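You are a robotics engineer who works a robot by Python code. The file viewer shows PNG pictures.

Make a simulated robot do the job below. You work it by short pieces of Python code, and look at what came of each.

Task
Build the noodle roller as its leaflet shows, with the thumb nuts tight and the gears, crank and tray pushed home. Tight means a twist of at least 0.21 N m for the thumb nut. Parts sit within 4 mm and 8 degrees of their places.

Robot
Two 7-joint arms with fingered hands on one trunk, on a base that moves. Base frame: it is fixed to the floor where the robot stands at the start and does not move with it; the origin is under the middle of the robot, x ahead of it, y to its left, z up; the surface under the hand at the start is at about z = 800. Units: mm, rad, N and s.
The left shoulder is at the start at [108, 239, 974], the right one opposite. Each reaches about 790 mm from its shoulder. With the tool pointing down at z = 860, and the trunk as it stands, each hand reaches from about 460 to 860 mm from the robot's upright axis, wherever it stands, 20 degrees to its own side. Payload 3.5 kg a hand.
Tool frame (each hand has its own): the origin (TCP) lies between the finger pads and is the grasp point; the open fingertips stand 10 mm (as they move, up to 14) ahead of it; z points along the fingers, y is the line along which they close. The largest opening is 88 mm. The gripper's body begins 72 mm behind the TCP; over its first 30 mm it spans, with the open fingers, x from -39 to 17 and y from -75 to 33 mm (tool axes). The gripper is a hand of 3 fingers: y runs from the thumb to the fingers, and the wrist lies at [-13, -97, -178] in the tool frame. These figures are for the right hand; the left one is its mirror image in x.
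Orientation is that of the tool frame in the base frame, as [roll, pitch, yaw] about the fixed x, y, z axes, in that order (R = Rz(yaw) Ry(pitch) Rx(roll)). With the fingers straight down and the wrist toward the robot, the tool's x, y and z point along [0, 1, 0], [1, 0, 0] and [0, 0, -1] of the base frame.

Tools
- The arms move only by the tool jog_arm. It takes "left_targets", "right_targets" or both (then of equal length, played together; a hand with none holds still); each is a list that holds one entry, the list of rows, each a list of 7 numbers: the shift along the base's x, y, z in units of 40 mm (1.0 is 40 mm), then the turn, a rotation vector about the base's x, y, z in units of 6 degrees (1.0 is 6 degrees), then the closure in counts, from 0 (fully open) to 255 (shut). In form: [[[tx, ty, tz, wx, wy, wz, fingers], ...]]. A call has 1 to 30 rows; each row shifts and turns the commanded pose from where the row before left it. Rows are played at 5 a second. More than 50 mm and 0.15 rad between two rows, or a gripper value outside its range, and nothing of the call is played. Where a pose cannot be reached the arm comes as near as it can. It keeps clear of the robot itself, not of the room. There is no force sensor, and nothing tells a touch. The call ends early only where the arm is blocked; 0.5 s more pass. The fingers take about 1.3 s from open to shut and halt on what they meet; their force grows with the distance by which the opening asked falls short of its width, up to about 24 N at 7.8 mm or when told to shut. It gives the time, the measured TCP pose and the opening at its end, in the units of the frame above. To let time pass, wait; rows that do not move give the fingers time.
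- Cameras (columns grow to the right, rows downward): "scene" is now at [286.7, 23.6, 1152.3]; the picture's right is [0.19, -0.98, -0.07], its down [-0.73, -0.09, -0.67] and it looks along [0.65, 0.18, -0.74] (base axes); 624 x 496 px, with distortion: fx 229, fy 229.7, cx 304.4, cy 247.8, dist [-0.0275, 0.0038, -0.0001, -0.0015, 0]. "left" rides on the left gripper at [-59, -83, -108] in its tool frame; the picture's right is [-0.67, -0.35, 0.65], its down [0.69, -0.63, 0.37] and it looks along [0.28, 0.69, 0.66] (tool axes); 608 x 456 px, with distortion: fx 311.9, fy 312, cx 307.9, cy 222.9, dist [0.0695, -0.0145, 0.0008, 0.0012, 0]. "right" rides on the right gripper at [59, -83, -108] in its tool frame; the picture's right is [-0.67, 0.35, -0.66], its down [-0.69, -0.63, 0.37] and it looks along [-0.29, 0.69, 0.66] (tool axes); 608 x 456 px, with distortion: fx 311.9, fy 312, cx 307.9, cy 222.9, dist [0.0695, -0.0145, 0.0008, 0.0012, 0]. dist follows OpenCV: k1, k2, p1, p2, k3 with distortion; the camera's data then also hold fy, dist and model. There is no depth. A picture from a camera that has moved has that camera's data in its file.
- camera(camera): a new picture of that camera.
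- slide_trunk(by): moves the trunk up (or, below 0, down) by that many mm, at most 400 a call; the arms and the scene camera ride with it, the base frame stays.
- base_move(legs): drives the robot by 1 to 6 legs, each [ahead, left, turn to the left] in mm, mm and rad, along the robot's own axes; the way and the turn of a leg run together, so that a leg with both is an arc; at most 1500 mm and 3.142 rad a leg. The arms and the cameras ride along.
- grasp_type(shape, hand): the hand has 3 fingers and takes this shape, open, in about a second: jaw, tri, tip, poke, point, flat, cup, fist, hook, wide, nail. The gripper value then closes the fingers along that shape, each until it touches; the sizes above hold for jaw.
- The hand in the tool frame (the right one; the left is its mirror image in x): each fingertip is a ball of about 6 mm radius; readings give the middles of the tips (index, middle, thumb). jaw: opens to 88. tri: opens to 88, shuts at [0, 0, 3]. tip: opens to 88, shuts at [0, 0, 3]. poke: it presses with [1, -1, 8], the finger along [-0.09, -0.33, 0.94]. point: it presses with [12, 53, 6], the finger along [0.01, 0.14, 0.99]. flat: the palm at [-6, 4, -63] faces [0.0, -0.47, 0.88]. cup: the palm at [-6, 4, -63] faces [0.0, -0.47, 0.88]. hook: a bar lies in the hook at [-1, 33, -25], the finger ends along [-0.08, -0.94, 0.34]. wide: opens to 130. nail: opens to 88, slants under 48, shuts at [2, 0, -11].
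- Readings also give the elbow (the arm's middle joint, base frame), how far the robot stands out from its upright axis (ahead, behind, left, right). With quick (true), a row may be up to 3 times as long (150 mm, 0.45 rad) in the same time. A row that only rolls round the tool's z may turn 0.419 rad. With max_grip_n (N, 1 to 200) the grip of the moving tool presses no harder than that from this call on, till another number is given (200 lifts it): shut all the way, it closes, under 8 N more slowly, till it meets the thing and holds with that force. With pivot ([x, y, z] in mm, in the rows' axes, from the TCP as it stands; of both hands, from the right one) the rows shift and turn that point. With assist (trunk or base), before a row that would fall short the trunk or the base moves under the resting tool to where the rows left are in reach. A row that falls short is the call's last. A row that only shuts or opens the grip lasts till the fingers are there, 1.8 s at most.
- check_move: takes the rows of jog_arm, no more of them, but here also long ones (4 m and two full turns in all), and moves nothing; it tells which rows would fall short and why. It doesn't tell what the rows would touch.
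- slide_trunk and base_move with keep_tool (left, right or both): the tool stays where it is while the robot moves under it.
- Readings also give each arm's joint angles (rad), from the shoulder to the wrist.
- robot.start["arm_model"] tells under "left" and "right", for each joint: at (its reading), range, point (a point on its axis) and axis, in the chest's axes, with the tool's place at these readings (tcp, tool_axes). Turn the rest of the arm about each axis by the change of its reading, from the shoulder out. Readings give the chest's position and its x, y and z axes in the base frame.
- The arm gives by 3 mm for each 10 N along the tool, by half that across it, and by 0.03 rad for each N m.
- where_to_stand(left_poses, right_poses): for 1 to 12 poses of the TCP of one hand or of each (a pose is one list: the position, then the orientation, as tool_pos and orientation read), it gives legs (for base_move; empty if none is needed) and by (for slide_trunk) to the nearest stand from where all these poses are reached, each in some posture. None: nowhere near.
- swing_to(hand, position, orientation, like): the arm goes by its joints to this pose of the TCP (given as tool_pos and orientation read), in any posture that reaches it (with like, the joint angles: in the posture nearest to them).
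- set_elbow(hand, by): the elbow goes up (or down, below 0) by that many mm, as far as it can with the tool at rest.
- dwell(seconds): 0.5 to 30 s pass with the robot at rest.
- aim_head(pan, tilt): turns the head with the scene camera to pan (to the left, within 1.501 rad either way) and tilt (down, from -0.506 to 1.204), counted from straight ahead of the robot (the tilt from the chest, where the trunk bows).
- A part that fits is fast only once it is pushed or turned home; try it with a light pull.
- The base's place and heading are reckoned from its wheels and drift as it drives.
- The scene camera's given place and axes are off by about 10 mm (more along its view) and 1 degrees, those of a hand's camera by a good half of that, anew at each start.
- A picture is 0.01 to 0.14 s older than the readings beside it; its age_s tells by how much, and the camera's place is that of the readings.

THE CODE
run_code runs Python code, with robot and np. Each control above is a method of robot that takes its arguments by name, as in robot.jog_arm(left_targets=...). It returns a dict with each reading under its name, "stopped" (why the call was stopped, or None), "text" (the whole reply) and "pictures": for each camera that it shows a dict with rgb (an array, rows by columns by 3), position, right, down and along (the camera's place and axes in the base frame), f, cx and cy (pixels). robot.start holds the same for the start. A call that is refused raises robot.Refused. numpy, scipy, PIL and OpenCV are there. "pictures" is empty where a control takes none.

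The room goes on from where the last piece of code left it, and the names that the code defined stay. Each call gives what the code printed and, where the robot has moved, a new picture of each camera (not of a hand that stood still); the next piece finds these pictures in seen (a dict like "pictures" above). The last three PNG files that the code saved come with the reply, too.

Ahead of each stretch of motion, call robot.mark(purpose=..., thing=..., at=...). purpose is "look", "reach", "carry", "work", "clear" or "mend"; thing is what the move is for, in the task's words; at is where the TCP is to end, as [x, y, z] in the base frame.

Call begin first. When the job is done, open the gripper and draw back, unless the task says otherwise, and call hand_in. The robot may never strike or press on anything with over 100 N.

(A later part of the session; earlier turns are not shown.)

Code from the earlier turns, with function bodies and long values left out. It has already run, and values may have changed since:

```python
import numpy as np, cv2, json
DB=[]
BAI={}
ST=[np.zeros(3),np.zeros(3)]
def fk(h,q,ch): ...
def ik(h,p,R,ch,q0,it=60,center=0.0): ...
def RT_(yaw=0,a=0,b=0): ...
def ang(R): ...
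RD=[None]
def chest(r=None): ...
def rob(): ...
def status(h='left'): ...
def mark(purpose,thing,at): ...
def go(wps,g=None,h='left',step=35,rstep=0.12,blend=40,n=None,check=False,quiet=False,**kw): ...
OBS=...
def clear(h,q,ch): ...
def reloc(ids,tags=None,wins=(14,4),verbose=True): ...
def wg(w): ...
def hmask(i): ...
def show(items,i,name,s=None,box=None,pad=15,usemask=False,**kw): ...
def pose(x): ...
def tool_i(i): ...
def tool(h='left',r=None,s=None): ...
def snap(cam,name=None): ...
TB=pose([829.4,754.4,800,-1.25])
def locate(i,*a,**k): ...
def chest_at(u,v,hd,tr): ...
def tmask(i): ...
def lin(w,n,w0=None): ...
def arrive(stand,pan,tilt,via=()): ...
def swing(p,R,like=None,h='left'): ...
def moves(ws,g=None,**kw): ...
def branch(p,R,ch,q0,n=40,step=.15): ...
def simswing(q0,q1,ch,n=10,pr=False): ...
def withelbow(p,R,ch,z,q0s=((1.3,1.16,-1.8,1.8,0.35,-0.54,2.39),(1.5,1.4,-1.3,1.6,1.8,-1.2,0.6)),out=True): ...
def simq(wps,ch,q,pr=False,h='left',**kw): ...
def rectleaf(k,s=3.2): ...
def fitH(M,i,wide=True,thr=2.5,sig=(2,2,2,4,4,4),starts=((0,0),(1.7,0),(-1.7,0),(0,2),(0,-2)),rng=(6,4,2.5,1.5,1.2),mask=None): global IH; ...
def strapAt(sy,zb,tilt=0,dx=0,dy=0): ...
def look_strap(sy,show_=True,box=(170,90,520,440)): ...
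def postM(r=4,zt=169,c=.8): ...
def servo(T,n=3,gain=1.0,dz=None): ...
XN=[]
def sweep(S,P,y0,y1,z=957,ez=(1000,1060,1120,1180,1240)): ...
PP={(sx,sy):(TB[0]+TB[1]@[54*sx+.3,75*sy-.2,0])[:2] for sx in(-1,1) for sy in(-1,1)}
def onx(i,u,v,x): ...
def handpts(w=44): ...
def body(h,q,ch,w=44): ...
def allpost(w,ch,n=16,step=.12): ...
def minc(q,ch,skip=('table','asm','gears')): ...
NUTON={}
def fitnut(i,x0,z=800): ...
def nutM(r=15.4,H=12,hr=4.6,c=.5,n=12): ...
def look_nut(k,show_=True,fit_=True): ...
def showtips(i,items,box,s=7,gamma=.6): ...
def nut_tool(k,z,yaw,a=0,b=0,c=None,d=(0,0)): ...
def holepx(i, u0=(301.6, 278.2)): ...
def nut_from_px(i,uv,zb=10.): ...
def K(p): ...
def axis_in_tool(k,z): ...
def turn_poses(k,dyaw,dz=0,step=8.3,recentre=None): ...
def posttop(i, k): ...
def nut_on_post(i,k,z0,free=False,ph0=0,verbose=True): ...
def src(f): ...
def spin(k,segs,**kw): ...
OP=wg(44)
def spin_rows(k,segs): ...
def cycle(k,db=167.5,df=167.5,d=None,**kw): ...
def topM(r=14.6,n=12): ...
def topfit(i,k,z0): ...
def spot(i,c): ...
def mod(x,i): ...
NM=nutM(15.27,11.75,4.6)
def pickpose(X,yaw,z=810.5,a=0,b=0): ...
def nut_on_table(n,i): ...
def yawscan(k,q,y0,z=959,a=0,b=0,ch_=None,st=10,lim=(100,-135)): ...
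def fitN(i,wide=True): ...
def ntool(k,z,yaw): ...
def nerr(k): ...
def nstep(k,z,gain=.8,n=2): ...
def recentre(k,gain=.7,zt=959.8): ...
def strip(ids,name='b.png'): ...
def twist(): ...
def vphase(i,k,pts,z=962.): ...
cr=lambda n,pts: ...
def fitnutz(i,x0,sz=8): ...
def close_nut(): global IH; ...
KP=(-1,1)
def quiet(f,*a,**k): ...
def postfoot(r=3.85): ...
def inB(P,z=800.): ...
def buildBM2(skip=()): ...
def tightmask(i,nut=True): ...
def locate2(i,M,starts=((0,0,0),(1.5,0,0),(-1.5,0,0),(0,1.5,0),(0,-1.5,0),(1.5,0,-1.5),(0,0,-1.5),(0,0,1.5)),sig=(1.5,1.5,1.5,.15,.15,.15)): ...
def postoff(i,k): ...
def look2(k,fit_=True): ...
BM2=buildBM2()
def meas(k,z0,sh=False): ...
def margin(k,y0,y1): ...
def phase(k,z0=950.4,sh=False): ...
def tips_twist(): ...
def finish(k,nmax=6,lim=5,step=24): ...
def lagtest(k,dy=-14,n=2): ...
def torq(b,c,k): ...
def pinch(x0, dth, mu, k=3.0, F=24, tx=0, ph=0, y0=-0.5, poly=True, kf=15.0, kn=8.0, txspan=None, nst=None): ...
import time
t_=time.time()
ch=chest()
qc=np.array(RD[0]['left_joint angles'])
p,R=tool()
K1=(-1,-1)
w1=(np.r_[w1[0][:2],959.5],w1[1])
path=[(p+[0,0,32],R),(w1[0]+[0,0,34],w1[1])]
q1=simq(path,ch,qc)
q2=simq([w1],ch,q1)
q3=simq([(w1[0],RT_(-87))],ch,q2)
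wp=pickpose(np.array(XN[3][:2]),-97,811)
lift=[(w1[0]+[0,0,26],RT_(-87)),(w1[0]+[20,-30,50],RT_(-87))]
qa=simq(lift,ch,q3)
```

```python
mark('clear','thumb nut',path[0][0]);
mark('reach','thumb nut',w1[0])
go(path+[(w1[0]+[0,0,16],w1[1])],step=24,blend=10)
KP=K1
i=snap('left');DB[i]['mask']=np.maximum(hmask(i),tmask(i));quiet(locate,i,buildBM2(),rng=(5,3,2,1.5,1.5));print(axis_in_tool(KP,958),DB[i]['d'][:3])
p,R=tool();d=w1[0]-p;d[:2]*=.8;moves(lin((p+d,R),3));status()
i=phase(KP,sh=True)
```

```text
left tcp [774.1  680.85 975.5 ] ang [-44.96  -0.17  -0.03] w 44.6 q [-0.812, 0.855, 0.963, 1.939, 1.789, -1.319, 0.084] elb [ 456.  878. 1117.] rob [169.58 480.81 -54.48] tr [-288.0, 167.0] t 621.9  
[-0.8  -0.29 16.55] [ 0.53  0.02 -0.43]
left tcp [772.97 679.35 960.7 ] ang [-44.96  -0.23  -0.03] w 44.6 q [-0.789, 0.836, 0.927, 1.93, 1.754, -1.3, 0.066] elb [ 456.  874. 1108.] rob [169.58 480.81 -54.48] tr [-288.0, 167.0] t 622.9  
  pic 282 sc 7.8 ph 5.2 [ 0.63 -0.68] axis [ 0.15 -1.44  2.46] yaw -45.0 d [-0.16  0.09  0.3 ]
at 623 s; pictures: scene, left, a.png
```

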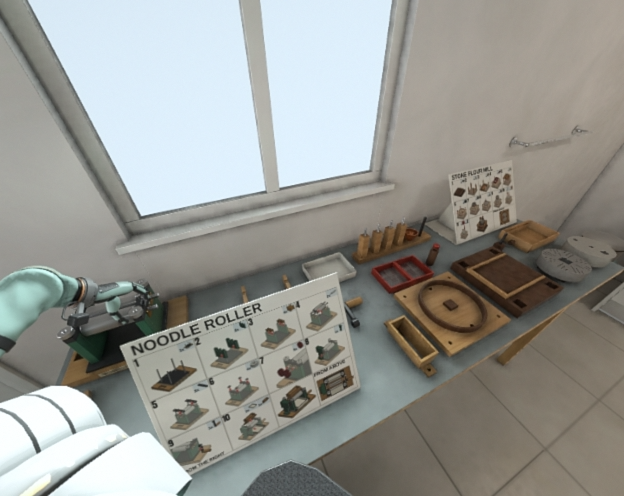

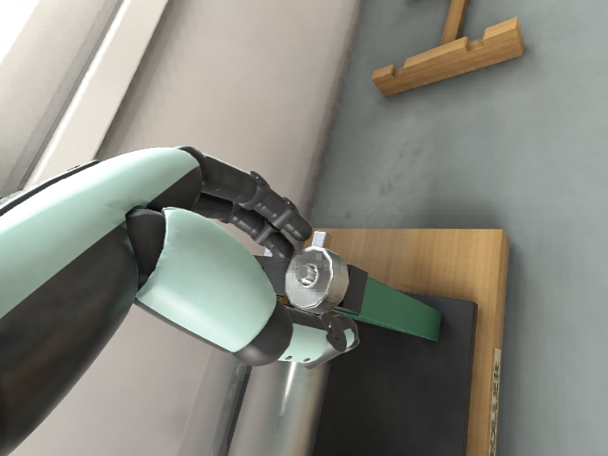

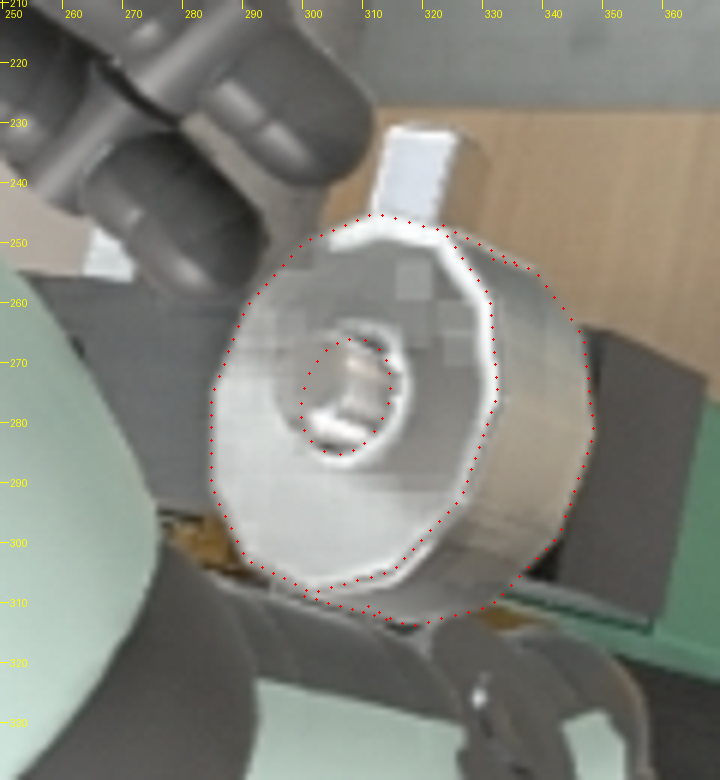

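```python
mark('work','thumb nut',[*PP[KP],959.5]);PIVT=np.array([0,-.5,0])
r=spin(KP,[(0,255,1),(-42,255,3)],max_grip_n=200);b=phase(KP)
r=spin(KP,[(0,OP,1)]);c=phase(KP,sh=True);torq(b,c,KP);strip([282,b,c])
```

```text
left tcp [773.35 679.68 959.6 ] ang [-87.13  -0.11  -0.03] w 18.6 q [-0.688, 0.995, 0.885, 1.614, 2.327, -1.691, -0.639] elb [ 507.  857. 1118.] rob [169.48 480.83 -54.48] tr [-288.0, 167.0] t 625.3  
  pic 283 sc 7.0 ph 27.6 [-1.14  0.33] axis [ 1.86 -0.56  2.26] yaw -87.0 d [ 0.84 -0.21 -0.73]
left tcp [775.21 679.29 960.7 ] ang [-87.07  -0.06  -0.09] w 43.6 q [-0.686, 0.995, 0.885, 1.613, 2.327, -1.691, -0.639] elb [ 509.  856. 1115.] rob [169.6  480.91 -54.48] tr [-288.0, 167.0] t 626.7  
  pic 284 sc 7.9 ph 28.2 [-0.58 -0.57] axis [ 1.   -0.01  3.47] yaw -87.0 d [ 0.47 -0.25 -2.01]
  loaded-open: shift [-0.86  0.55  1.21] turn [ 0.12 -0.05 -0.02] nut at [ 1.85 -0.55] torque est 0.02 [[-4.4, 15.8, 2.9], [11.3, 14.1, 2.9], [-8.1, -15.5, 2.6]]
at 627 s; pictures: scene, left, a.png, b.png
```

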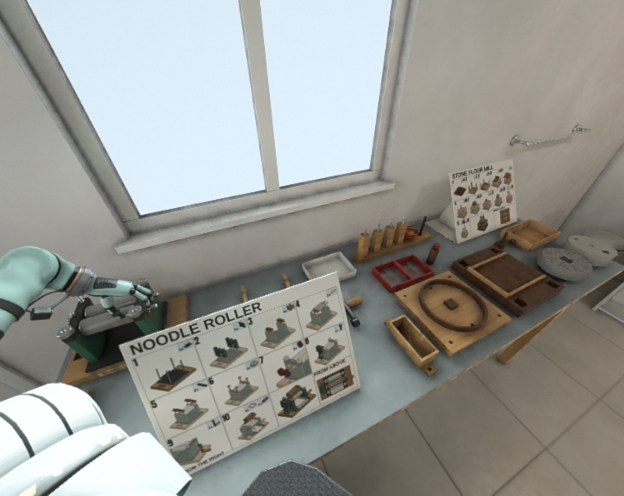

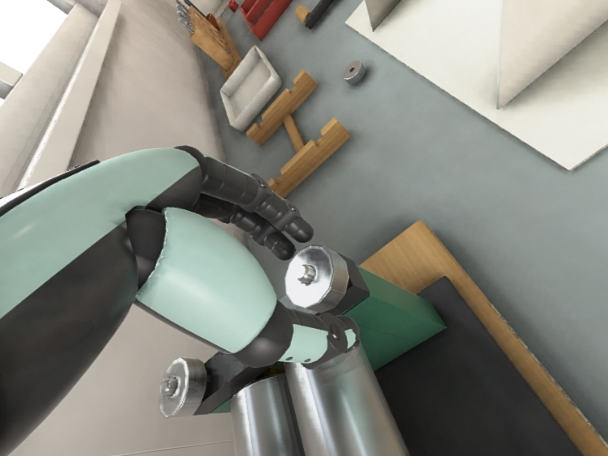

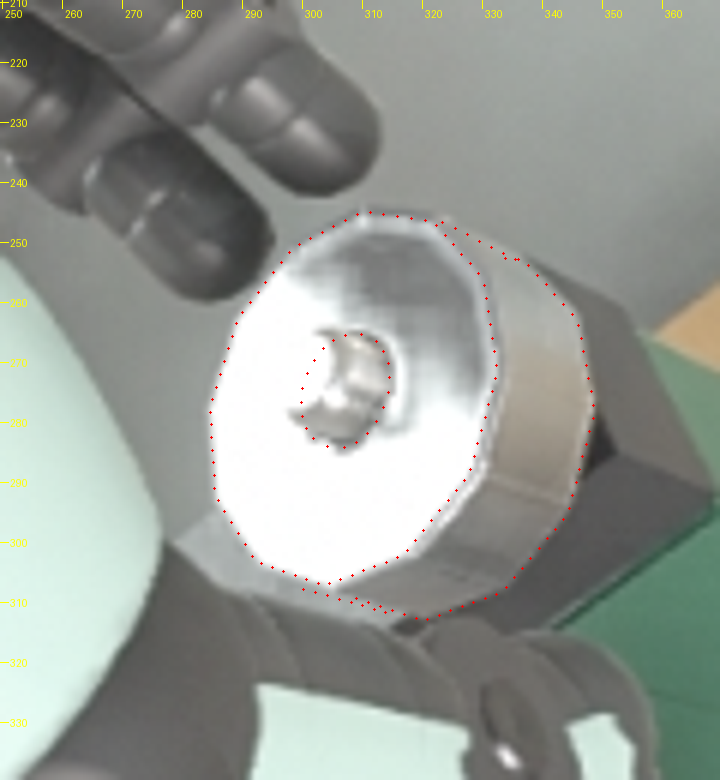

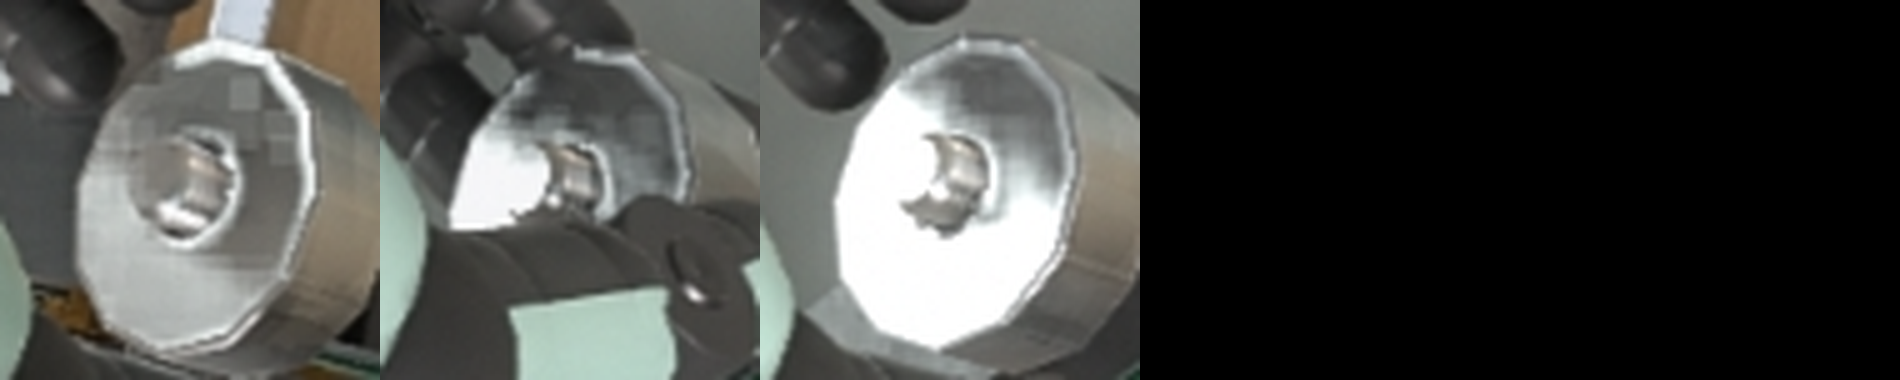

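```python
r=spin(KP,[(0,255,2)],max_grip_n=9);a=phase(KP);z_a=RD[0]['left_tool_pos'][2];ta=RD[0]['left_fingertips']
r=spin(KP,[(0,255,3,(0,0,7))]);b=phase(KP);z_b=RD[0]['left_tool_pos'][2];tb=RD[0]['left_fingertips']
r=spin(KP,[(0,OP,1)]);c=phase(KP);z_c=RD[0]['left_tool_pos'][2]
print(z_a,z_b,z_c,[tool_i(j)[0] for j in (a,b,c)],ta,tb);strip([a,b,c])
for j in (a,b,c): print(j,fk('left',np.array(DB[j]['rd']['left_joint angles']),chest())[0],topfit(j,KP,950.4)[2])
```

```text
left tcp [775.11 678.8  960.6 ] ang [-87.07  -0.06  -0.09] w 23.9 q [-0.686, 0.995, 0.885, 1.613, 2.327, -1.689, -0.637] elb [ 509.  856. 1115.] rob [169.58 480.81 -54.48] tr [-288.0, 167.0] t 628.1  
  pic 285 sc 8.0 ph 0.0 [-1.09  0.07] axis [ 0.97 -0.67  2.44] yaw -86.9 d [ 0.99  0.09 -1.23]
left tcp [774.29 679.28 964.2 ] ang [-87.07  -0.17  -0.03] w 21.5 q [-0.695, 1.0, 0.892, 1.62, 2.335, -1.693, -0.63] elb [ 508.  856. 1120.] rob [169.58 480.81 -54.48] tr [-288.0, 167.0] t 629.1  
  pic 286 sc 6.9 ph 29.6 [-1.05 -0.11] axis [ 0.7  -0.66  5.25] yaw -86.8 d [ 0.98 -0.64 -1.46]
left tcp [773.01 679.54 967.4 ] ang [-87.07  -0.06  -0.09] w 43.7 q [-0.698, 1.005, 0.899, 1.62, 2.34, -1.695, -0.627] elb [ 506.  860. 1122.] rob [169.58 480.81 -54.48] tr [-288.0, 167.0] t 630.5  
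  pic 287 sc 7.4 ph 29.9 [-0.85 -0.55] axis [ 1.35 -0.78 10.25] yaw -87.0 d [ 0.89 -0.09 -1.69]
960.6 964.2 967.4 [array([773.25, 679.67, 960.45]), array([773.55, 679.69, 963.25]), array([772.9 , 679.56, 968.26])] [[-5.7, 16.1, 3.9], [9.0, 17.4, 3.4], [0.6, -20.4, 1.7]] [[-4.4, 17.1, 4.0], [9.5, 15.8, 3.0], [-0.4, -18.9, 1.6]]
285 [771.38 680.8  962.31] [307.32 275.56]
286 [770.09 680.84 965.7 ] [311.56 276.45]
287 [771.12 680.93 969.06] [316.78 279.63]
at 631 s; pictures: scene, left, b.png
```

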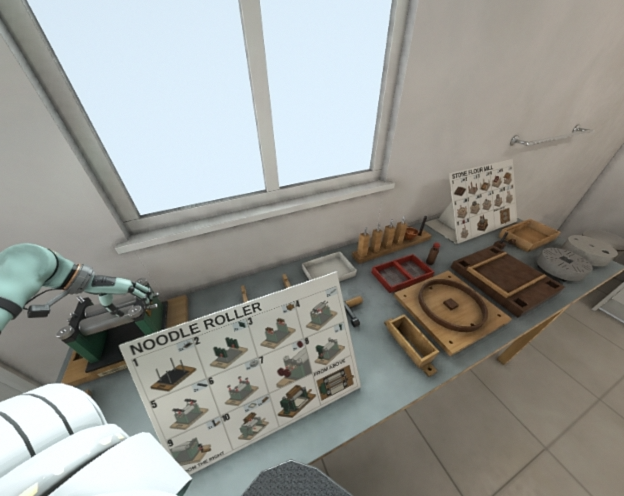

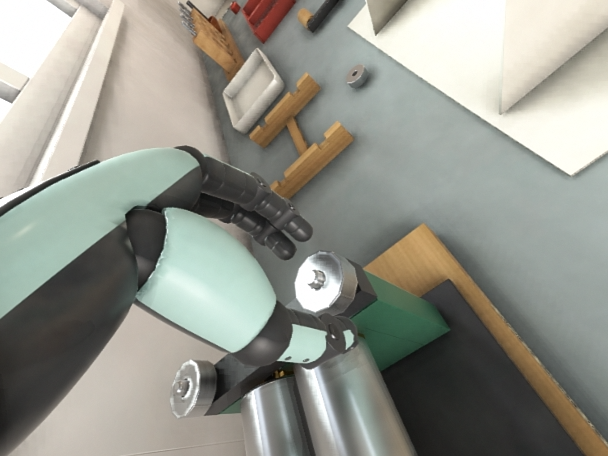

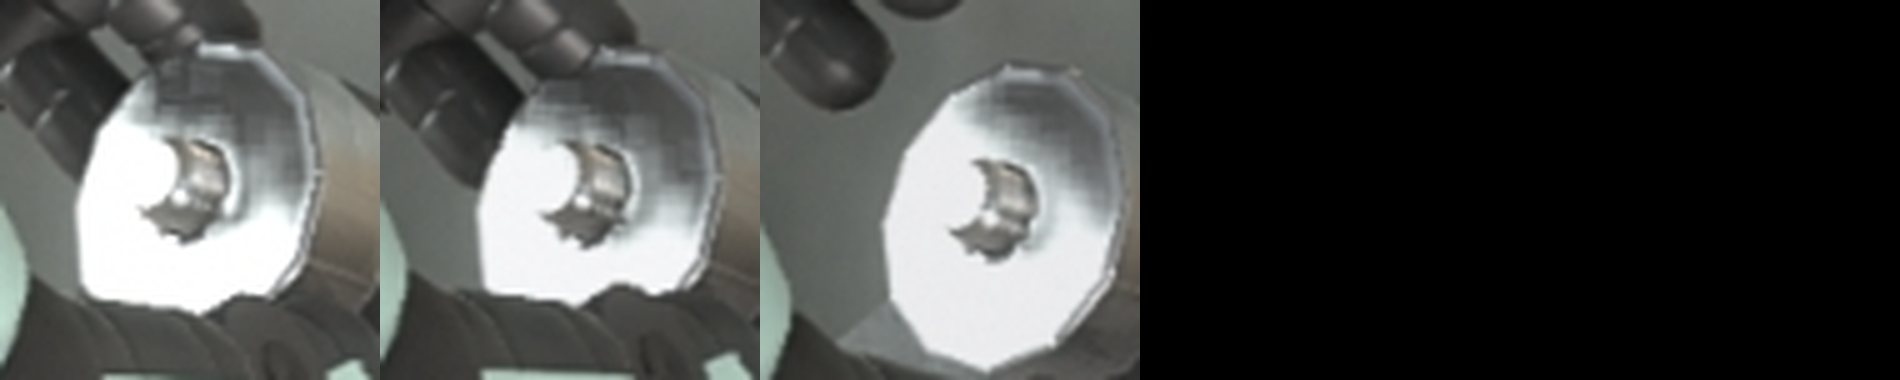

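```python
ch=chest();qc=np.array(RD[0]['left_joint angles']);p,R=tool()
wp=pickpose(np.array([676.7,345.3]),-97,811);lift=[(p+[0,0,20],R),(p+[20,-45,48],R)];qa=simq(lift,ch,qc)
e=withelbow(wp[0]+[0,0,60],wp[1],ch,1210,q0s=([0.6,1.4,-1.16,1.8,1.6,-0.4,-0.2],));cl=simswing(qa,e[0],ch,n=16);print(e[0],cl)
assert min(cl.values())>25
mark('clear','thumb nut',lift[-1][0]);go(lift,g=wg(47),step=26,blend=8)
mark('reach','thumb nut',wp[0]);swing(wp[0]+[0,0,60],wp[1],like=e[0])
i=snap('left');x=nut_on_table(3,i);show([(NM,pose([x[0],x[1],803.6,x[2]]))],i,'a.png',s=6,pad=25);print(tool());fitnutz(i,x)
```

```text
err 0.1 margin 0.43 j1 {'asm': 5} end [-0.66  1.17  0.89  1.62  2.39 -1.67 -0.5 ] elb [ 542.  848. 1150.]
[ 0.75  1.54 -1.25  1.93  1.66 -0.41 -0.15] {'leaf': 53, 'wall': 122, 'sill': 111, 'table': 59, 'guard': 141, 'rib': 55, 'asm': 38, 'gears': 224}
left tcp [ 794.5   632.82 1015.2 ] ang [-87.07  -0.17  -0.03] w 46.2 q [-0.658, 1.154, 0.902, 1.627, 2.382, -1.681, -0.487] elb [ 545.  847. 1149.] rob [169.58 480.81 -54.48] tr [-288.0, 167.0] t 631.7  
left tcp [674.64 345.03 870.3 ] ang [-97.16  -0.29  -0.03] w 46.3 q [0.716, 1.555, -1.204, 1.955, 1.646, -0.421, -0.136] elb [ 675.  681. 1209.] rob [169.58 480.81 -54.48] tr [-288.0, 167.0] t 635.3  
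nut (5.872342109680176, array([676.99, 345.43,  33.8 ]))
(array([675.45, 345.32, 870.97]), array([[ 0.99, -0.13, -0.  ],
       [-0.13, -0.99, -0.  ],
       [-0.  ,  0.  , -1.  ]]))
nutz 288 (5.625533103942871, array([677.34, 344.84,  37.69, 802.78]))
at 635 s; pictures: scene, left, a.png
```

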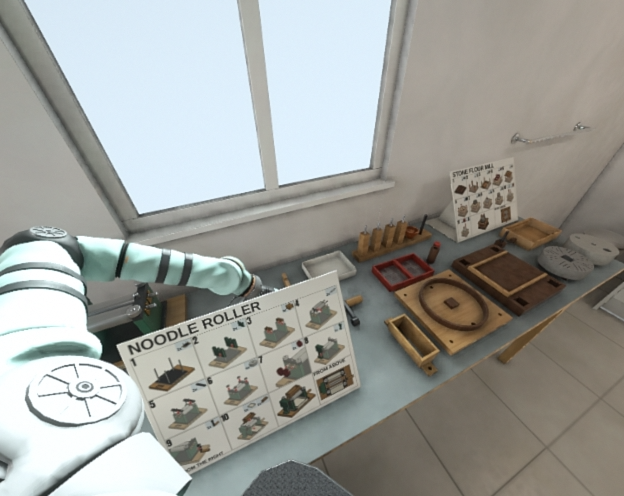

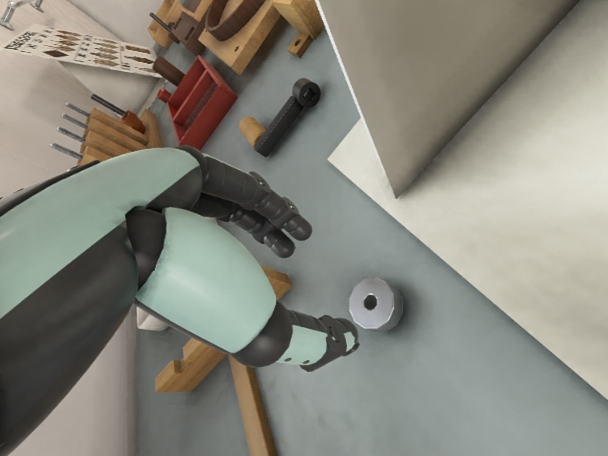

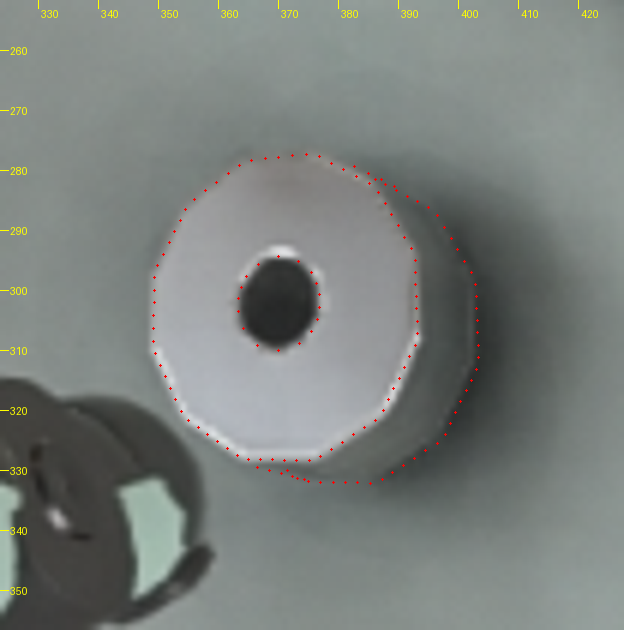

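```python
qc=np.array(RD[0]['left_joint angles']);iCr=i
wp=pickpose(x,-98,811.0);q1=simq([wp],ch,qc)
go([(wp[0]+[0,0,18],wp[1]),wp],step=16,blend=5)
i=snap('left');x2=fitnut(i,x,z=803.6);p,R=tool();c=R.T@(np.array([x2[0],x2[1],803.6])-p);print('nut in tool',c,p,ang(R));show([(NM,pose([x2[0],x2[1],803.6,x2[2]]))],i,'a.png',s=6,pad=25)
if abs(c[0]-1.8)<2.2 and abs(c[1]+1)<3 and 5<c[2]<8.5: i=close_nut()
```

```text
err 0.1 margin 0.57 j4 {'leaf': 50, 'table': -1, 'rib': 37} end [ 0.65  1.4  -1.24  1.78  1.64 -0.35 -0.28] elb [ 675.  665. 1165.]
left tcp [673.82 344.49 811.1 ] ang [-97.61   0.17  -0.03] w 46.3 q [0.644, 1.419, -1.23, 1.824, 1.559, -0.34, -0.199] elb [ 676.  667. 1169.] rob [169.58 480.81 -54.48] tr [-288.0, 167.0] t 636.8  
nut (4.668813228607178, array([676.88, 345.31,  35.19]))
nut in tool [ 2.05 -1.39  6.72] [674.64 344.22 810.31] [-97.71   0.23  -0.12]
left tcp [673.92 344.47 811.  ] ang [-97.61   0.29  -0.03] w 23.8 q [0.644, 1.419, -1.23, 1.824, 1.557, -0.34, -0.199] elb [ 676.  667. 1169.] rob [169.58 480.81 -54.48] tr [-288.0, 167.0] t 638.6  
[[-4.2, 15.5, 2.3], [9.5, 16.6, 3.2], [0.0, -19.0, 2.0]]
score [7.48, 7.36, 7.2] dx [-0.01  0.25 -0.07  1.48  0.1   0.2 ] IH [ 1.82 -1.67  6.68]
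  tilt in hand [0.46 0.17]
at 639 s; pictures: scene, left, a.png
```

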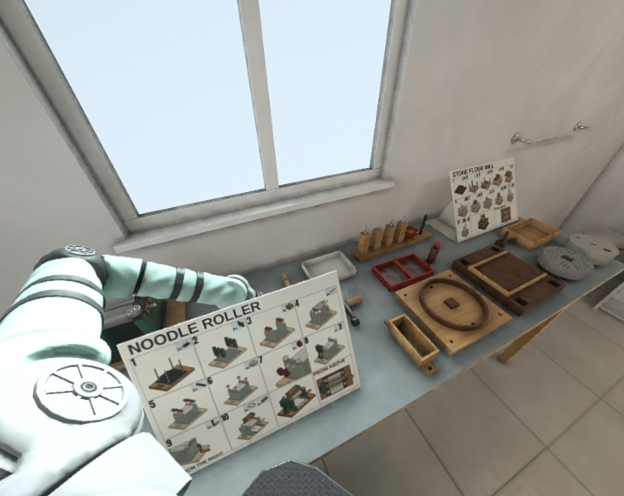

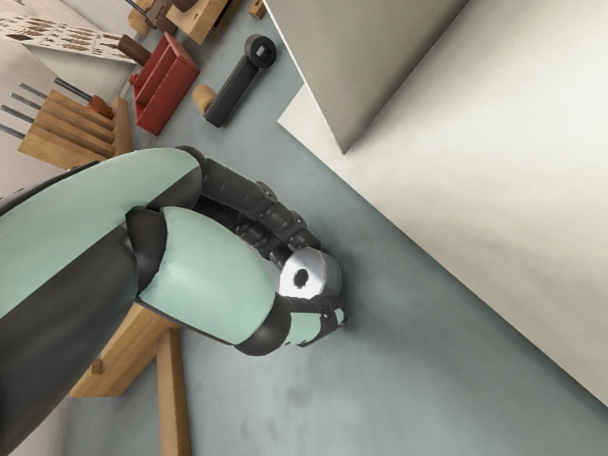

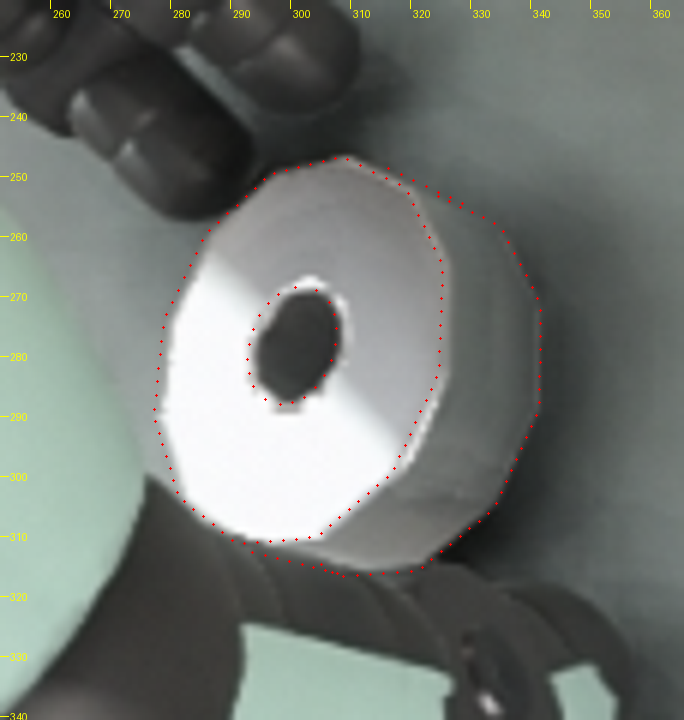

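```python
print(RT_(0,10,0),RT_(0,0,10));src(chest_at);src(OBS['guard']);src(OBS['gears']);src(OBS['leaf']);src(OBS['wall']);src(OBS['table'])
print({k:v for k,v in RD[0].items() if 'stands' in k or 'out' in k or 'right_' in k});print(ST[-6:] if len(str(ST[-1]))<200 else len(ST))
for S in ((170,481,-54.5,-288),(170,530,-40,-288),(170,550,-30,-288),(172,580,-22,-288),(175,600,-15,-288),(175,640,-15,-288),(172,600,-30,-288),(172,580,-22,-230),(172,580,-22,-170)):
    t_=time.time();r_=sweep(S,PP[(1,1)],60,-90,z=959);print(S,r_,round(time.time()-t_,1))
```

```text
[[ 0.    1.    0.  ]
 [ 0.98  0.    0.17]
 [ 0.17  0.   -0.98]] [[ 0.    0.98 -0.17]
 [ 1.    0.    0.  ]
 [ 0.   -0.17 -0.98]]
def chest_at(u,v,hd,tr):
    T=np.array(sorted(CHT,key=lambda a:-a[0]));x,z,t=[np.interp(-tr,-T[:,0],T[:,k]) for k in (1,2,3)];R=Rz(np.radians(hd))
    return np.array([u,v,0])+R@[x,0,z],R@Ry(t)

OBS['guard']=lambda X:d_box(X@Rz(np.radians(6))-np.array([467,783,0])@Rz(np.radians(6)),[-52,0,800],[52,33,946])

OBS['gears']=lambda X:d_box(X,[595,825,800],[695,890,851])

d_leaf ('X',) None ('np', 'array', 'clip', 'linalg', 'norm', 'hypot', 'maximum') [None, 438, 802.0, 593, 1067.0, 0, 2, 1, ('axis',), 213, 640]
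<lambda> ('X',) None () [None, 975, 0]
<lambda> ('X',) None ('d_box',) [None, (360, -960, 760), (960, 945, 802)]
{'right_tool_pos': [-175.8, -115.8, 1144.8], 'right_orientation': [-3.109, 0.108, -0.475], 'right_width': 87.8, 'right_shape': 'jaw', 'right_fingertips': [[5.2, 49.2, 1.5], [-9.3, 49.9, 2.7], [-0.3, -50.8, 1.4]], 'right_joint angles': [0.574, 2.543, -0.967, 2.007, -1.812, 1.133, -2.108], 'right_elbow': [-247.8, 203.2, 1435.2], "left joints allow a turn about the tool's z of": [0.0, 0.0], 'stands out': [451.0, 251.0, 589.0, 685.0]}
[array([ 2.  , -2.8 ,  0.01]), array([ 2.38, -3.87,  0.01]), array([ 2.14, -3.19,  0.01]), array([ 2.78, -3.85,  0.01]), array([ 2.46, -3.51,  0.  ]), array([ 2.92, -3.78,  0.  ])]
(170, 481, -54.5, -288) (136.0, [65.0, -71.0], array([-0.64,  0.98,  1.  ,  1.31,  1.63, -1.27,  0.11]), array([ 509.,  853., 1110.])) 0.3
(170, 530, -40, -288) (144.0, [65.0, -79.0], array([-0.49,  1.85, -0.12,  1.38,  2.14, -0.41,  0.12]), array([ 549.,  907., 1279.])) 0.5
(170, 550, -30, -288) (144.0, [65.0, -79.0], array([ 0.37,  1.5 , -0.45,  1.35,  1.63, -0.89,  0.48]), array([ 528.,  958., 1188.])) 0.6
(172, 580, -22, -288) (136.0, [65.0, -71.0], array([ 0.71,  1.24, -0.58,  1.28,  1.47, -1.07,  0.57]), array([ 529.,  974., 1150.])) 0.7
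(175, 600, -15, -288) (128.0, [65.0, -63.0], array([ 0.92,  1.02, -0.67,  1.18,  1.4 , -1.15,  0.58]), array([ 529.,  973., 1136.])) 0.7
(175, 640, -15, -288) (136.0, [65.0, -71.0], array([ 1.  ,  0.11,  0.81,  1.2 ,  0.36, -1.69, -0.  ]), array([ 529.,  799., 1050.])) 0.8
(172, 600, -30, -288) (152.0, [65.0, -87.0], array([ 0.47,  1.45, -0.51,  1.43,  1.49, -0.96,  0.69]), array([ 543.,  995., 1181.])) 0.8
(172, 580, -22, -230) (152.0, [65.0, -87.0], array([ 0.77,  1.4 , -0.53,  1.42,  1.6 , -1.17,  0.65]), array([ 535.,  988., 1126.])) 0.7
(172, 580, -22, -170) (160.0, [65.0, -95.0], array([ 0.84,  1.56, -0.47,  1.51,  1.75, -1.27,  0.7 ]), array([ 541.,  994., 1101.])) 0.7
at 639 s; pictures: none, as the robot has not moved
```

```python
SEEDS=((0.9,1.3,-.55,1.4,2.0,-1.5,.3),(-.3,1.1,.6,1.6,1.8,-1.5,.3),(1.3,1.3,-1.6,1.7,1.8,-.9,.5),(0.5,.8,.0,1.5,.3,-.8,0),(.8,.6,-.5,1.6,1.6,-2,2.4),(.5,1.,0,1.8,2.3,-1.5,-1))
def posts(w,ch,n=10,step=.2,seeds=SEEDS):
    B=[]
    for q0_ in seeds:
        q,e=ik('left',np.array(w[0],float),w[1],ch,np.array(q0_,float),it=80)
        if e>.5 or any(np.abs(q-b[0]).max()<.25 for b in B): continue
        for a in branch(*w,ch,q,n,step):
            if not any(np.abs(a[0]-b[0]).max()<.1 for b in B): B.append(a)
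    return B
def feas(w,ch,skip=('table','asm','gears'),cmin=22):
    B=[b for b in posts(w,ch) if minc(b[0],ch,skip)>=cmin]
    return max(B,key=lambda b:b[2]) if B else None
W_={'gA':(np.array([614.7,850.4,826]),RT_(-76.4)),'gB':(np.array([676.7,865.4,826]),RT_(-76.4)),'mR':(np.array([853.9,856,924.2]),RT_(-1.25)),'mF60':(np.array([809.3,857,924.2]),RT_(-1.25,0,-60)),'mF85':(np.array([809.3,857,924.2]),RT_(-1.25,0,-85)),
 'gp-84':(np.array([465,800,938.]),RT_(-84)),'gp96':(np.array([465,800,938.]),RT_(96)),'gs89':(np.array([832,866,953.]),RT_(88.75)),'gs-91':(np.array([832,866,953.]),RT_(-91.25))}
for S in ((170,481,-54.5,-288),(170,550,-30,-288),(172,580,-22,-230),(172,580,-22,-170),(172,600,-30,-230),(180,620,-12,-170),(172,640,-25,-170),(172,600,-40,-200)):
    c_=chest_at(*S);o={}
    for k,w in W_.items():
        b=feas(w,c_,skip=('table','asm','gears')+(('guard',) if k[:2] in('gp','gs') else ()));o[k]=None if b is None else round(float(b[2]),2)
    print(S,o)
```

```text
(170, 481, -54.5, -288) {'gA': 0.81, 'gB': 0.86, 'mR': 0.73, 'mF60': 0.16, 'mF85': None, 'gp-84': 0.17, 'gp96': None, 'gs89': 0.49, 'gs-91': None}
(170, 550, -30, -288) {'gA': 0.73, 'gB': 0.94, 'mR': 1.02, 'mF60': 0.6, 'mF85': 1.0, 'gp-84': 0.04, 'gp96': None, 'gs89': 0.61, 'gs-91': 0.62}
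(172, 580, -22, -230) {'gA': 0.56, 'gB': 0.79, 'mR': 0.93, 'mF60': 0.59, 'mF85': 0.9, 'gp-84': None, 'gp96': None, 'gs89': 0.48, 'gs-91': 0.55}
(172, 580, -22, -170) {'gA': 0.42, 'gB': 0.66, 'mR': 0.83, 'mF60': 0.4, 'mF85': 0.65, 'gp-84': None, 'gp96': None, 'gs89': 0.17, 'gs-91': 0.34}
(172, 600, -30, -230) {'gA': 0.47, 'gB': 0.71, 'mR': 0.82, 'mF60': 0.52, 'mF85': 0.82, 'gp-84': None, 'gp96': None, 'gs89': 0.56, 'gs-91': 0.48}
(180, 620, -12, -170) {'gA': 0.38, 'gB': 0.63, 'mR': 0.88, 'mF60': 0.42, 'mF85': 0.68, 'gp-84': None, 'gp96': None, 'gs89': 0.4, 'gs-91': 0.46}
(172, 640, -25, -170) {'gA': 0.3, 'gB': 0.54, 'mR': 0.74, 'mF60': 0.31, 'mF85': 0.56, 'gp-84': None, 'gp96': None, 'gs89': 0.32, 'gs-91': 0.38}
(172, 600, -40, -200) {'gA': 0.38, 'gB': 0.61, 'mR': 0.71, 'mF60': 0.39, 'mF85': 0.66, 'gp-84': None, 'gp96': None, 'gs89': 0.63, 'gs-91': 0.31}
at 639 s; pictures: none, as the robot has not moved
```

```python
S1=(170,572,-30,-288);c1=chest_at(*S1);KP=(1,1)
print(sweep(S1,PP[KP],60,-90,z=959),{k:(lambda b:None if b is None else round(float(b[2]),2))(feas(w,c1)) for k,w in list(W_.items())[:5]})
ch=chest();qc=np.array(RD[0]['left_joint angles']);p,R=tool();S0=np.r_[rob(),-288]
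def simdrive(q,S0,S1,n=8):
    cl={}
    for f in np.linspace(0,1,n+1):
        c_=chest_at(*(np.array(S0)+(np.array(S1)-S0)*f))
        for k,v in clear('left',q,c_).items(): cl[k]=min(cl.get(k,999),v)
    return {k:v for k,v in cl.items() if v<80},fk('left',q,c_)[0].round(),ang(fk('left',q,c_)[1]).round()
for d in ((15,5,90),(25,0,120),(35,-10,150),(50,-20,190)):
    lift=[(p+[0,0,35],R),(p+d,R)];qa=simq(lift,ch,qc);print('   drive',simdrive(qa,S0,S1))
B=posts((np.array([*PP[KP],959]),RT_(-10)),c1)
for b in B:
    if b[2]>.25:
        o,_=quiet(yawscan,KP,b[0],-10,st=8,lim=(70,-98),ch_=c1);ok=[y for y,v in o.items() if v[1]>.2 and min(v[3][k] for k in('wall','sill','leaf','guard'))>20]
        print(b[0],b[1].round(),min(ok),max(ok),len(ok))
```

```text
(144.0, [65.0, -79.0], array([ 0.42,  1.47, -0.48,  1.38,  1.57, -0.92,  0.57]), array([ 534.,  975., 1185.])) {'gA': 0.69, 'gB': 0.93, 'mR': 0.99, 'mF60': 0.65, 'mF85': 1.0}
  err 0.0 margin 0.57 j4 {'leaf': 49, 'table': 9, 'rib': 38} end [ 0.74  1.61 -1.16  1.94  1.86 -0.48 -0.29] elb [ 672.  687. 1225.]
   drive ({'leaf': 47, 'rib': 62, 'asm': 17}, array([700., 668., 902.]), array([-73.,   0.,  -0.]))
  err 0.0 margin 0.58 j4 {'leaf': 46, 'table': 9, 'rib': 38} end [ 0.78  1.64 -1.12  1.94  1.97 -0.56 -0.31] elb [ 670.  689. 1238.]
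   drive ({'leaf': 41, 'asm': 27}, array([711., 667., 932.]), array([-73.,   0.,  -0.]))
  err 0.0 margin 0.59 j4 {'leaf': 46, 'table': 9, 'rib': 38} end [ 0.84  1.66 -1.09  1.91  2.05 -0.66 -0.3 ] elb [ 670.  687. 1247.]
   drive ({'leaf': 45, 'asm': 24}, array([725., 663., 962.]), array([-73.,   0.,  -0.]))
  err 0.0 margin 0.60 j4 {'leaf': 47, 'table': 9, 'rib': 38} end [ 0.91  1.67 -1.05  1.86  2.17 -0.79 -0.29] elb [ 670.  684. 1257.]
   drive ({'leaf': 72, 'asm': 31}, array([ 743.,  660., 1002.]), array([-73.,   0.,  -0.]))
[ 0.43  1.49 -0.51  1.41  1.49 -0.93  0.74] [ 535.  974. 1188.] -82 62 19
[ 0.52  1.54 -0.66  1.42  1.52 -0.86  0.75] [ 538.  973. 1204.] -82 62 19
[ 0.61  1.58 -0.82  1.42  1.54 -0.8   0.75] [ 541.  970. 1218.] -82 62 19
[ 0.72  1.61 -0.97  1.43  1.56 -0.74  0.76] [ 543.  967. 1230.] -82 62 19
[ 0.83  1.63 -1.13  1.43  1.57 -0.69  0.76] [ 546.  964. 1240.] -82 62 19
[ 0.95  1.64 -1.29  1.44  1.59 -0.65  0.76] [ 548.  960. 1249.] -58 62 16
[ 1.06  1.65 -1.44  1.44  1.6  -0.61  0.76] [ 550.  956. 1257.] -50 62 15
[ 1.18  1.65 -1.6   1.44  1.61 -0.57  0.75] [ 553.  952. 1265.] -50 62 15
[ 1.3   1.65 -1.75  1.44  1.63 -0.52  0.75] [ 555.  947. 1272.] -42 62 14
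[ 1.42  1.64 -1.9   1.43  1.65 -0.48  0.74] [ 558.  942. 1280.] -42 62 14
[ 0.37  1.42 -0.36  1.41  1.45 -1.02  0.73] [ 531.  974. 1169.] -82 62 19
[ 0.32  1.34 -0.22  1.41  1.41 -1.12  0.71] [ 529.  971. 1147.] -82 62 19
[ 0.3   1.25 -0.09  1.4   1.37 -1.22  0.69] [ 526.  965. 1123.] -82 62 19
[ 0.3   1.15  0.04  1.4   1.32 -1.33  0.66] [ 524.  955. 1099.] -82 62 19
[ 0.31  1.05  0.15  1.4   1.26 -1.43  0.63] [ 524.  941. 1076.] -82 62 19
[ 0.34  0.94  0.27  1.41  1.2  -1.53  0.59] [ 524.  922. 1055.] -82 62 19
[ 0.38  0.84  0.38  1.41  1.13 -1.63  0.54] [ 526.  901. 1037.] -82 62 19
[ 0.42  0.75  0.49  1.41  1.06 -1.71  0.48] [ 529.  876. 1023.] -82 62 14
[ 0.48  0.65  0.6   1.42  0.98 -1.78  0.41] [ 533.  850. 1013.] -82 62 11
at 639 s; pictures: none, as the robot has not moved
```

```python
lift=[(p+[0,0,35],R),(p+[58,-22,210],R)];qa=simq(lift,ch,qc);print('   drive',simdrive(qa,S0,S1))
wh=ntool(KP,980,58)
q1=simq([(wh[0]+[-20,-25,36],RT_(35)),wh],c1,qa);q2=simq([ntool(KP,952,58)],c1,q1);o=yawscan(KP,q2,58,st=14,lim=(70,-95),ch_=c1)
qm=ik('left',np.array([*PP[KP],959]),RT_(-10),c1,np.array([0.32,1.34,-0.22,1.41,1.41,-1.12,0.71]))[0];o,_=quiet(yawscan,KP,qm,-10,st=17,lim=(60,-10),ch_=c1)
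wv=(wh[0]+[-22,-18,38],wh[1]);qb=simq([wv],c1,o[58][0]);print(qb,simswing(qa,qb,c1,pr=True))
```

```text
err 0.0 margin 0.61 j4 {'leaf': 48, 'table': 9, 'rib': 38} end [ 0.95  1.68 -1.04  1.83  2.22 -0.86 -0.29] elb [ 670.  683. 1262.]
   drive ({'asm': 46}, array([ 751.,  661., 1022.]), array([-73.,   0.,  -0.]))
  err 0.1 margin 0.62 j4 {'wall': 48, 'sill': 47, 'asm': 19} end [ 1.13  1.41 -1.24  1.33  1.58 -1.75  2.35] elb [ 591.  906. 1229.]
  err 0.0 margin 0.65 j7 {'wall': 48, 'sill': 33, 'asm': 2} end [ 1.09  1.38 -1.25  1.31  1.54 -1.69  2.35] elb [ 594.  902. 1217.]
   -82 [ 0.97  1.2  -0.85  0.43  2.69 -1.72 -1.08] m 0.17 j5 {} [ 604.  873. 1175.]
   -68 [ 0.81  1.37 -0.86  0.8   2.63 -1.35 -0.89] m 0.24 j5 {} [ 578.  924. 1185.]
   -54 [ 0.74  1.48 -0.9   1.02  2.52 -1.04 -0.69] m 0.35 j5 {} [ 561.  948. 1201.]
   -40 [ 0.74  1.56 -0.99  1.19  2.32 -0.79 -0.39] m 0.54 j5 {'wall': 39} [ 551.  960. 1220.]
   -26 [ 0.81  1.61 -1.12  1.33  2.   -0.64  0.09] m 0.86 j5 {'wall': 35} [ 546.  963. 1236.]
   -12 [ 0.86  1.63 -1.18  1.42  1.62 -0.66  0.68] m 0.93 j2 {'wall': 34} [ 546.  963. 1242.]
   2 [ 0.89  1.62 -1.18  1.48  1.39 -0.82  1.17] m 0.95 j2 {'wall': 35} [ 550.  959. 1242.]
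   16 [ 0.93  1.58 -1.19  1.5   1.33 -1.04  1.55] m 0.98 j2 {'wall': 35} [ 557.  951. 1237.]
   30 [ 0.98  1.53 -1.2   1.48  1.35 -1.27  1.85] m 1.04 j4 {'wall': 38} [ 568.  939. 1231.]
   44 [ 1.03  1.46 -1.23  1.42  1.43 -1.49  2.12] m 0.88 j7 {'wall': 43} [ 580.  923. 1224.]
   58 [ 1.09  1.39 -1.26  1.32  1.54 -1.69  2.36] m 0.64 j7 {'sill': 35} [ 593.  904. 1218.]
  err 0.0 margin 0.50 j6 {'wall': 52, 'sill': 39, 'asm': 9} end [ 0.72  1.21 -0.38  1.46  1.53 -2.37  2.49] elb [ 581.  908. 1150.]
   [ 751.  661. 1022.] [-73.   0.  -0.] [ 543.  963. 1263.] {'leaf': 109, 'wall': 182, 'sill': 155, 'table': 209, 'guard': 225, 'rib': 199, 'asm': 46, 'gears': 214}
   [ 752.  667. 1017.] [-65.  -4.   6.] [ 550.  957. 1253.] {'leaf': 109, 'wall': 171, 'sill': 143, 'table': 202, 'guard': 223, 'rib': 198, 'asm': 40, 'gears': 210}
   [ 758.  675. 1014.] [-55.  -5.  11.] [ 556.  952. 1243.] {'leaf': 111, 'wall': 159, 'sill': 129, 'table': 196, 'guard': 220, 'rib': 196, 'asm': 30, 'gears': 207}
   [ 766.  684. 1012.] [-44.  -5.  16.] [ 562.  946. 1233.] {'leaf': 117, 'wall': 145, 'sill': 115, 'table': 191, 'guard': 218, 'rib': 197, 'asm': 25, 'gears': 205}
   [ 778.  695. 1011.] [-31.  -3.  20.] [ 567.  940. 1222.] {'leaf': 128, 'wall': 132, 'sill': 101, 'table': 189, 'guard': 214, 'rib': 204, 'asm': 24, 'gears': 204}
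   [ 792.  708. 1011.] [-18.   0.  21.] [ 571.  935. 1210.] {'leaf': 144, 'wall': 119, 'sill': 89, 'table': 189, 'guard': 210, 'rib': 217, 'asm': 31, 'gears': 204}
   [ 807.  722. 1011.] [-3.  3. 20.] [ 575.  929. 1199.] {'leaf': 165, 'wall': 108, 'sill': 76, 'table': 190, 'guard': 205, 'rib': 236, 'asm': 43, 'gears': 206}
   [ 823.  740. 1013.] [12.  5. 17.] [ 578.  924. 1187.] {'leaf': 190, 'wall': 92, 'sill': 66, 'table': 192, 'guard': 197, 'rib': 260, 'asm': 47, 'gears': 209}
   [ 839.  760. 1016.] [27.  6. 12.] [ 579.  919. 1175.] {'leaf': 192, 'wall': 79, 'sill': 72, 'table': 197, 'guard': 188, 'rib': 272, 'asm': 52, 'gears': 213}
   [ 854.  783. 1019.] [43.  4.  6.] [ 581.  913. 1163.] {'leaf': 190, 'wall': 71, 'sill': 95, 'table': 204, 'guard': 177, 'rib': 275, 'asm': 43, 'gears': 219}
   [ 866.  810. 1025.] [58.  0.  0.] [ 581.  908. 1150.] {'leaf': 188, 'wall': 70, 'sill': 88, 'table': 213, 'guard': 167, 'rib': 276, 'asm': 47, 'gears': 227}
[ 0.72  1.21 -0.38  1.46  1.53 -2.37  2.49] {'leaf': 109, 'wall': 70, 'sill': 66, 'table': 189, 'guard': 167, 'rib': 196, 'asm': 24, 'gears': 204}
at 639 s; pictures: none, as the robot has not moved
```

```python
mark('carry','thumb nut',ntool(KP,955,58)[0])
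go(lift,step=32,blend=15)
j=arrive(S1[:3],None,None);status()
i=snap('left');fitN(i);tightmask(i);BM2=buildBM2();quiet(locate,i,BM2,rng=(12,8,5,3,2,1.5),sig=(4,4,3,.4,.4,.4));print(DB[i]['d']*[1,1,1,57.3,57.3,57.3],tool()[0]);show([(BM2,TB)],i,'a.png',box=(0,0,608,456),s=2)
```

```text
left tcp [ 731.35  322.48 1022.8 ] ang [-97.61   0.17  -0.03] w 23.2 q [0.922, 1.691, -1.004, 1.852, 2.218, -0.862, -0.278] elb [ 673.  682. 1263.] rob [169.5  480.93 -54.48] tr [-288.0, 167.0] t 640.7  
robot [167.55 574.25 -30.13] None
Traceback (most recent call last):
  File "code287", line 3, in <module>
    j=arrive(S1[:3],None,None);status()
  File "code83", line 5, in arrive
    j=snap('scene');reloc([j],wins=(20,8,4),verbose=False);print('at',rob(),'n',(BAI['oi']==j).sum());return j
                    ~~~~~^^^^^^^^^^^^^^^^^^^^^^^^^^^^^^^^^
  File "code17", line 9, in reloc
    BA(4,False)
    ~~^^^^^^^^^
AttributeError: 'numpy.ndarray' object has no attribute 'csr_matrix'
at 643 s; pictures: scene, right, left
```

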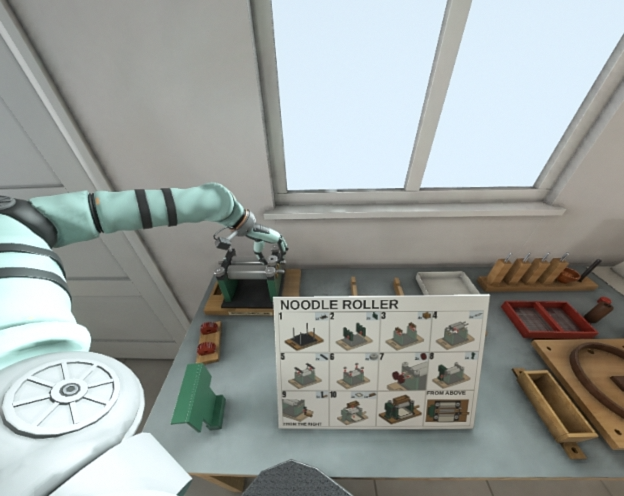

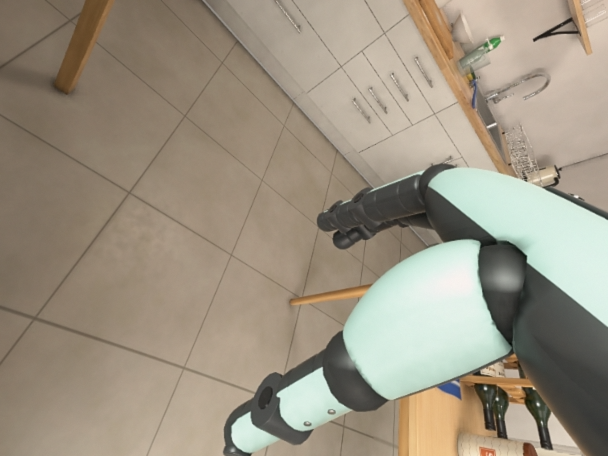

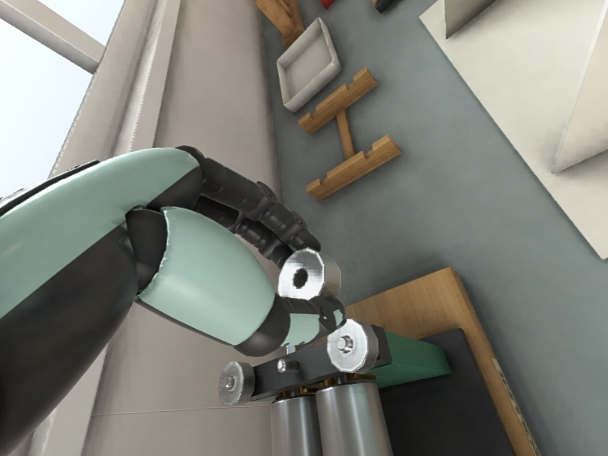

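```python
import scipy.sparse as sp
import types,dis
def gl(code):
    s={ins.argval for ins in dis.get_instructions(code) if ins.opname in('LOAD_GLOBAL',)}
    for c_ in code.co_consts:
        if hasattr(c_,'co_code'): s|=gl(c_)
    return s
use={}
for n_,f_ in list(globals().items()):
    if isinstance(f_,types.FunctionType) and f_.__globals__ is globals():
        for g_ in gl(f_.__code__):
            if g_ in globals() and not isinstance(globals()[g_],(types.FunctionType,types.ModuleType,type)): use.setdefault(g_,[]).append(n_)
print({k:v[:3] for k,v in use.items()})
j=len(DB)-1;print(DB[j]['cam'])
```

```text
{'c3': ['T3'], 'RT': ['tt', 'o2m', 'm2o'], 'DB': ['addpic', 'C', 'BA'], 'ST': ['sR', 'st', 'o2m'], 'TH': ['sR', 'rob'], 'SC': ['o2m', 'm2o', 'BA'], 'MT': ['C', 'BA', 'tool_i'], 'BAI': ['BA', 'prune', 'imstat'], 'CAMS': ['BA'], 'MPRI': ['BA'], 'GAUGE': ['BA'], 'LM': ['BA', 'seed', 'track'], 'HMASK': ['seed', 'track', 'hmask'], 'TRK': ['track', 'reloc'], 'EZ': ['man'], 'TA': ['fk'], 'AM': ['fk'], 'AX': ['fk'], 'PT': ['fk'], 'RG': ['ik', 'postures', 'simq'], 'R0': ['RT_'], 'RD': ['upd', 'tool', 'chest'], 'CUR': ['tool', 'snap'], 'CHT': ['chest_at', 'trunk'], 'robot': ['snap', 'mark', 'go'], 'LOGQ': ['go'], 'G': ['go', 'rel', 'go2'], 'HP': ['body'], 'OBS': ['clear'], 'PP': ['mod', 'look_nut', 'nut_tool'], 'phs': ['mod'], 'KP': ['mod'], 'IH': ['held', 'tool_for', 'fit_held'], 'TB': ['inB', 'relB', '_locate'], 'MNT': ['tool_i'], 'BM': ['look', 'look_bear', 'look_roll'], 'LEAF': ['look'], 'FM': ['baseM2', 'look_bear', 'insert_bear'], 'b': ['rp'], 'GM': ['look_bear', 'turn_bearing', 'pick_bearing_flange'], 'Q0S': ['shuttle'], 'ids': ['twoC'], 'RM': ['fitR', 'look_roll'], 'RMASK': ['look_roll'], 'SM': ['look_strap'], 'NM': ['fitnut', 'fitN', 'look_nut'], 'NMASK': ['look_nut'],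 'NH': ['nut_from_px'], 'PIVT': ['spin_rows', 'recentre'], 'OP': ['cycle', 'lagtest'], 'XN': ['nut_on_table'], 'ch': ['yawscan'], 'BIAS': ['ntool', 'nerr'], 't0': ['twist'], 'x2': ['close_nut'], 'NUTON': ['buildBM2'], 'BM2': ['look2']}
scene
at 643 s; pictures: none, as the robot has not moved
```

```python
reloc([j],wins=(20,8,4),verbose=False);print('at',rob(),'n',(BAI['oi']==j).sum(),ST[-1]);status()
i=snap('left');fitN(i);tightmask(i);BM2=buildBM2();quiet(locate,i,BM2,rng=(12,8,5,3,2,1.5),sig=(4,4,3,.4,.4,.4));print(DB[i]['d']*[1,1,1,57.3,57.3,57.3],tool()[0]);show([(BM2,TB)],i,'a.png',box=(0,0,608,456),s=2)
```

```text
at [167.41 575.25 -30.31] n 377 [ 2.49 -2.79  0.  ]
left tcp [ 748.15  662.58 1020.4 ] ang [-73.32  -0.     0.03] w 24.0 q [0.923, 1.689, -1.005, 1.852, 2.215, -0.866, -0.274] elb [ 546.  967. 1266.] rob [167.41 575.25 -30.31] tr [-287.0, 167.0] t 642.8  
score [9.46, 9.44, 9.46] dx [ 0.2  -0.63 -0.06 -0.02  0.05  1.15] IH [ 2.41 -1.36  6.74]
  tilt in hand [1.3  0.97]
[ 2.02  2.12 -0.97  0.4  -0.18 -0.04] [ 748.38  663.77 1019.81]
at 643 s; pictures: a.png
```

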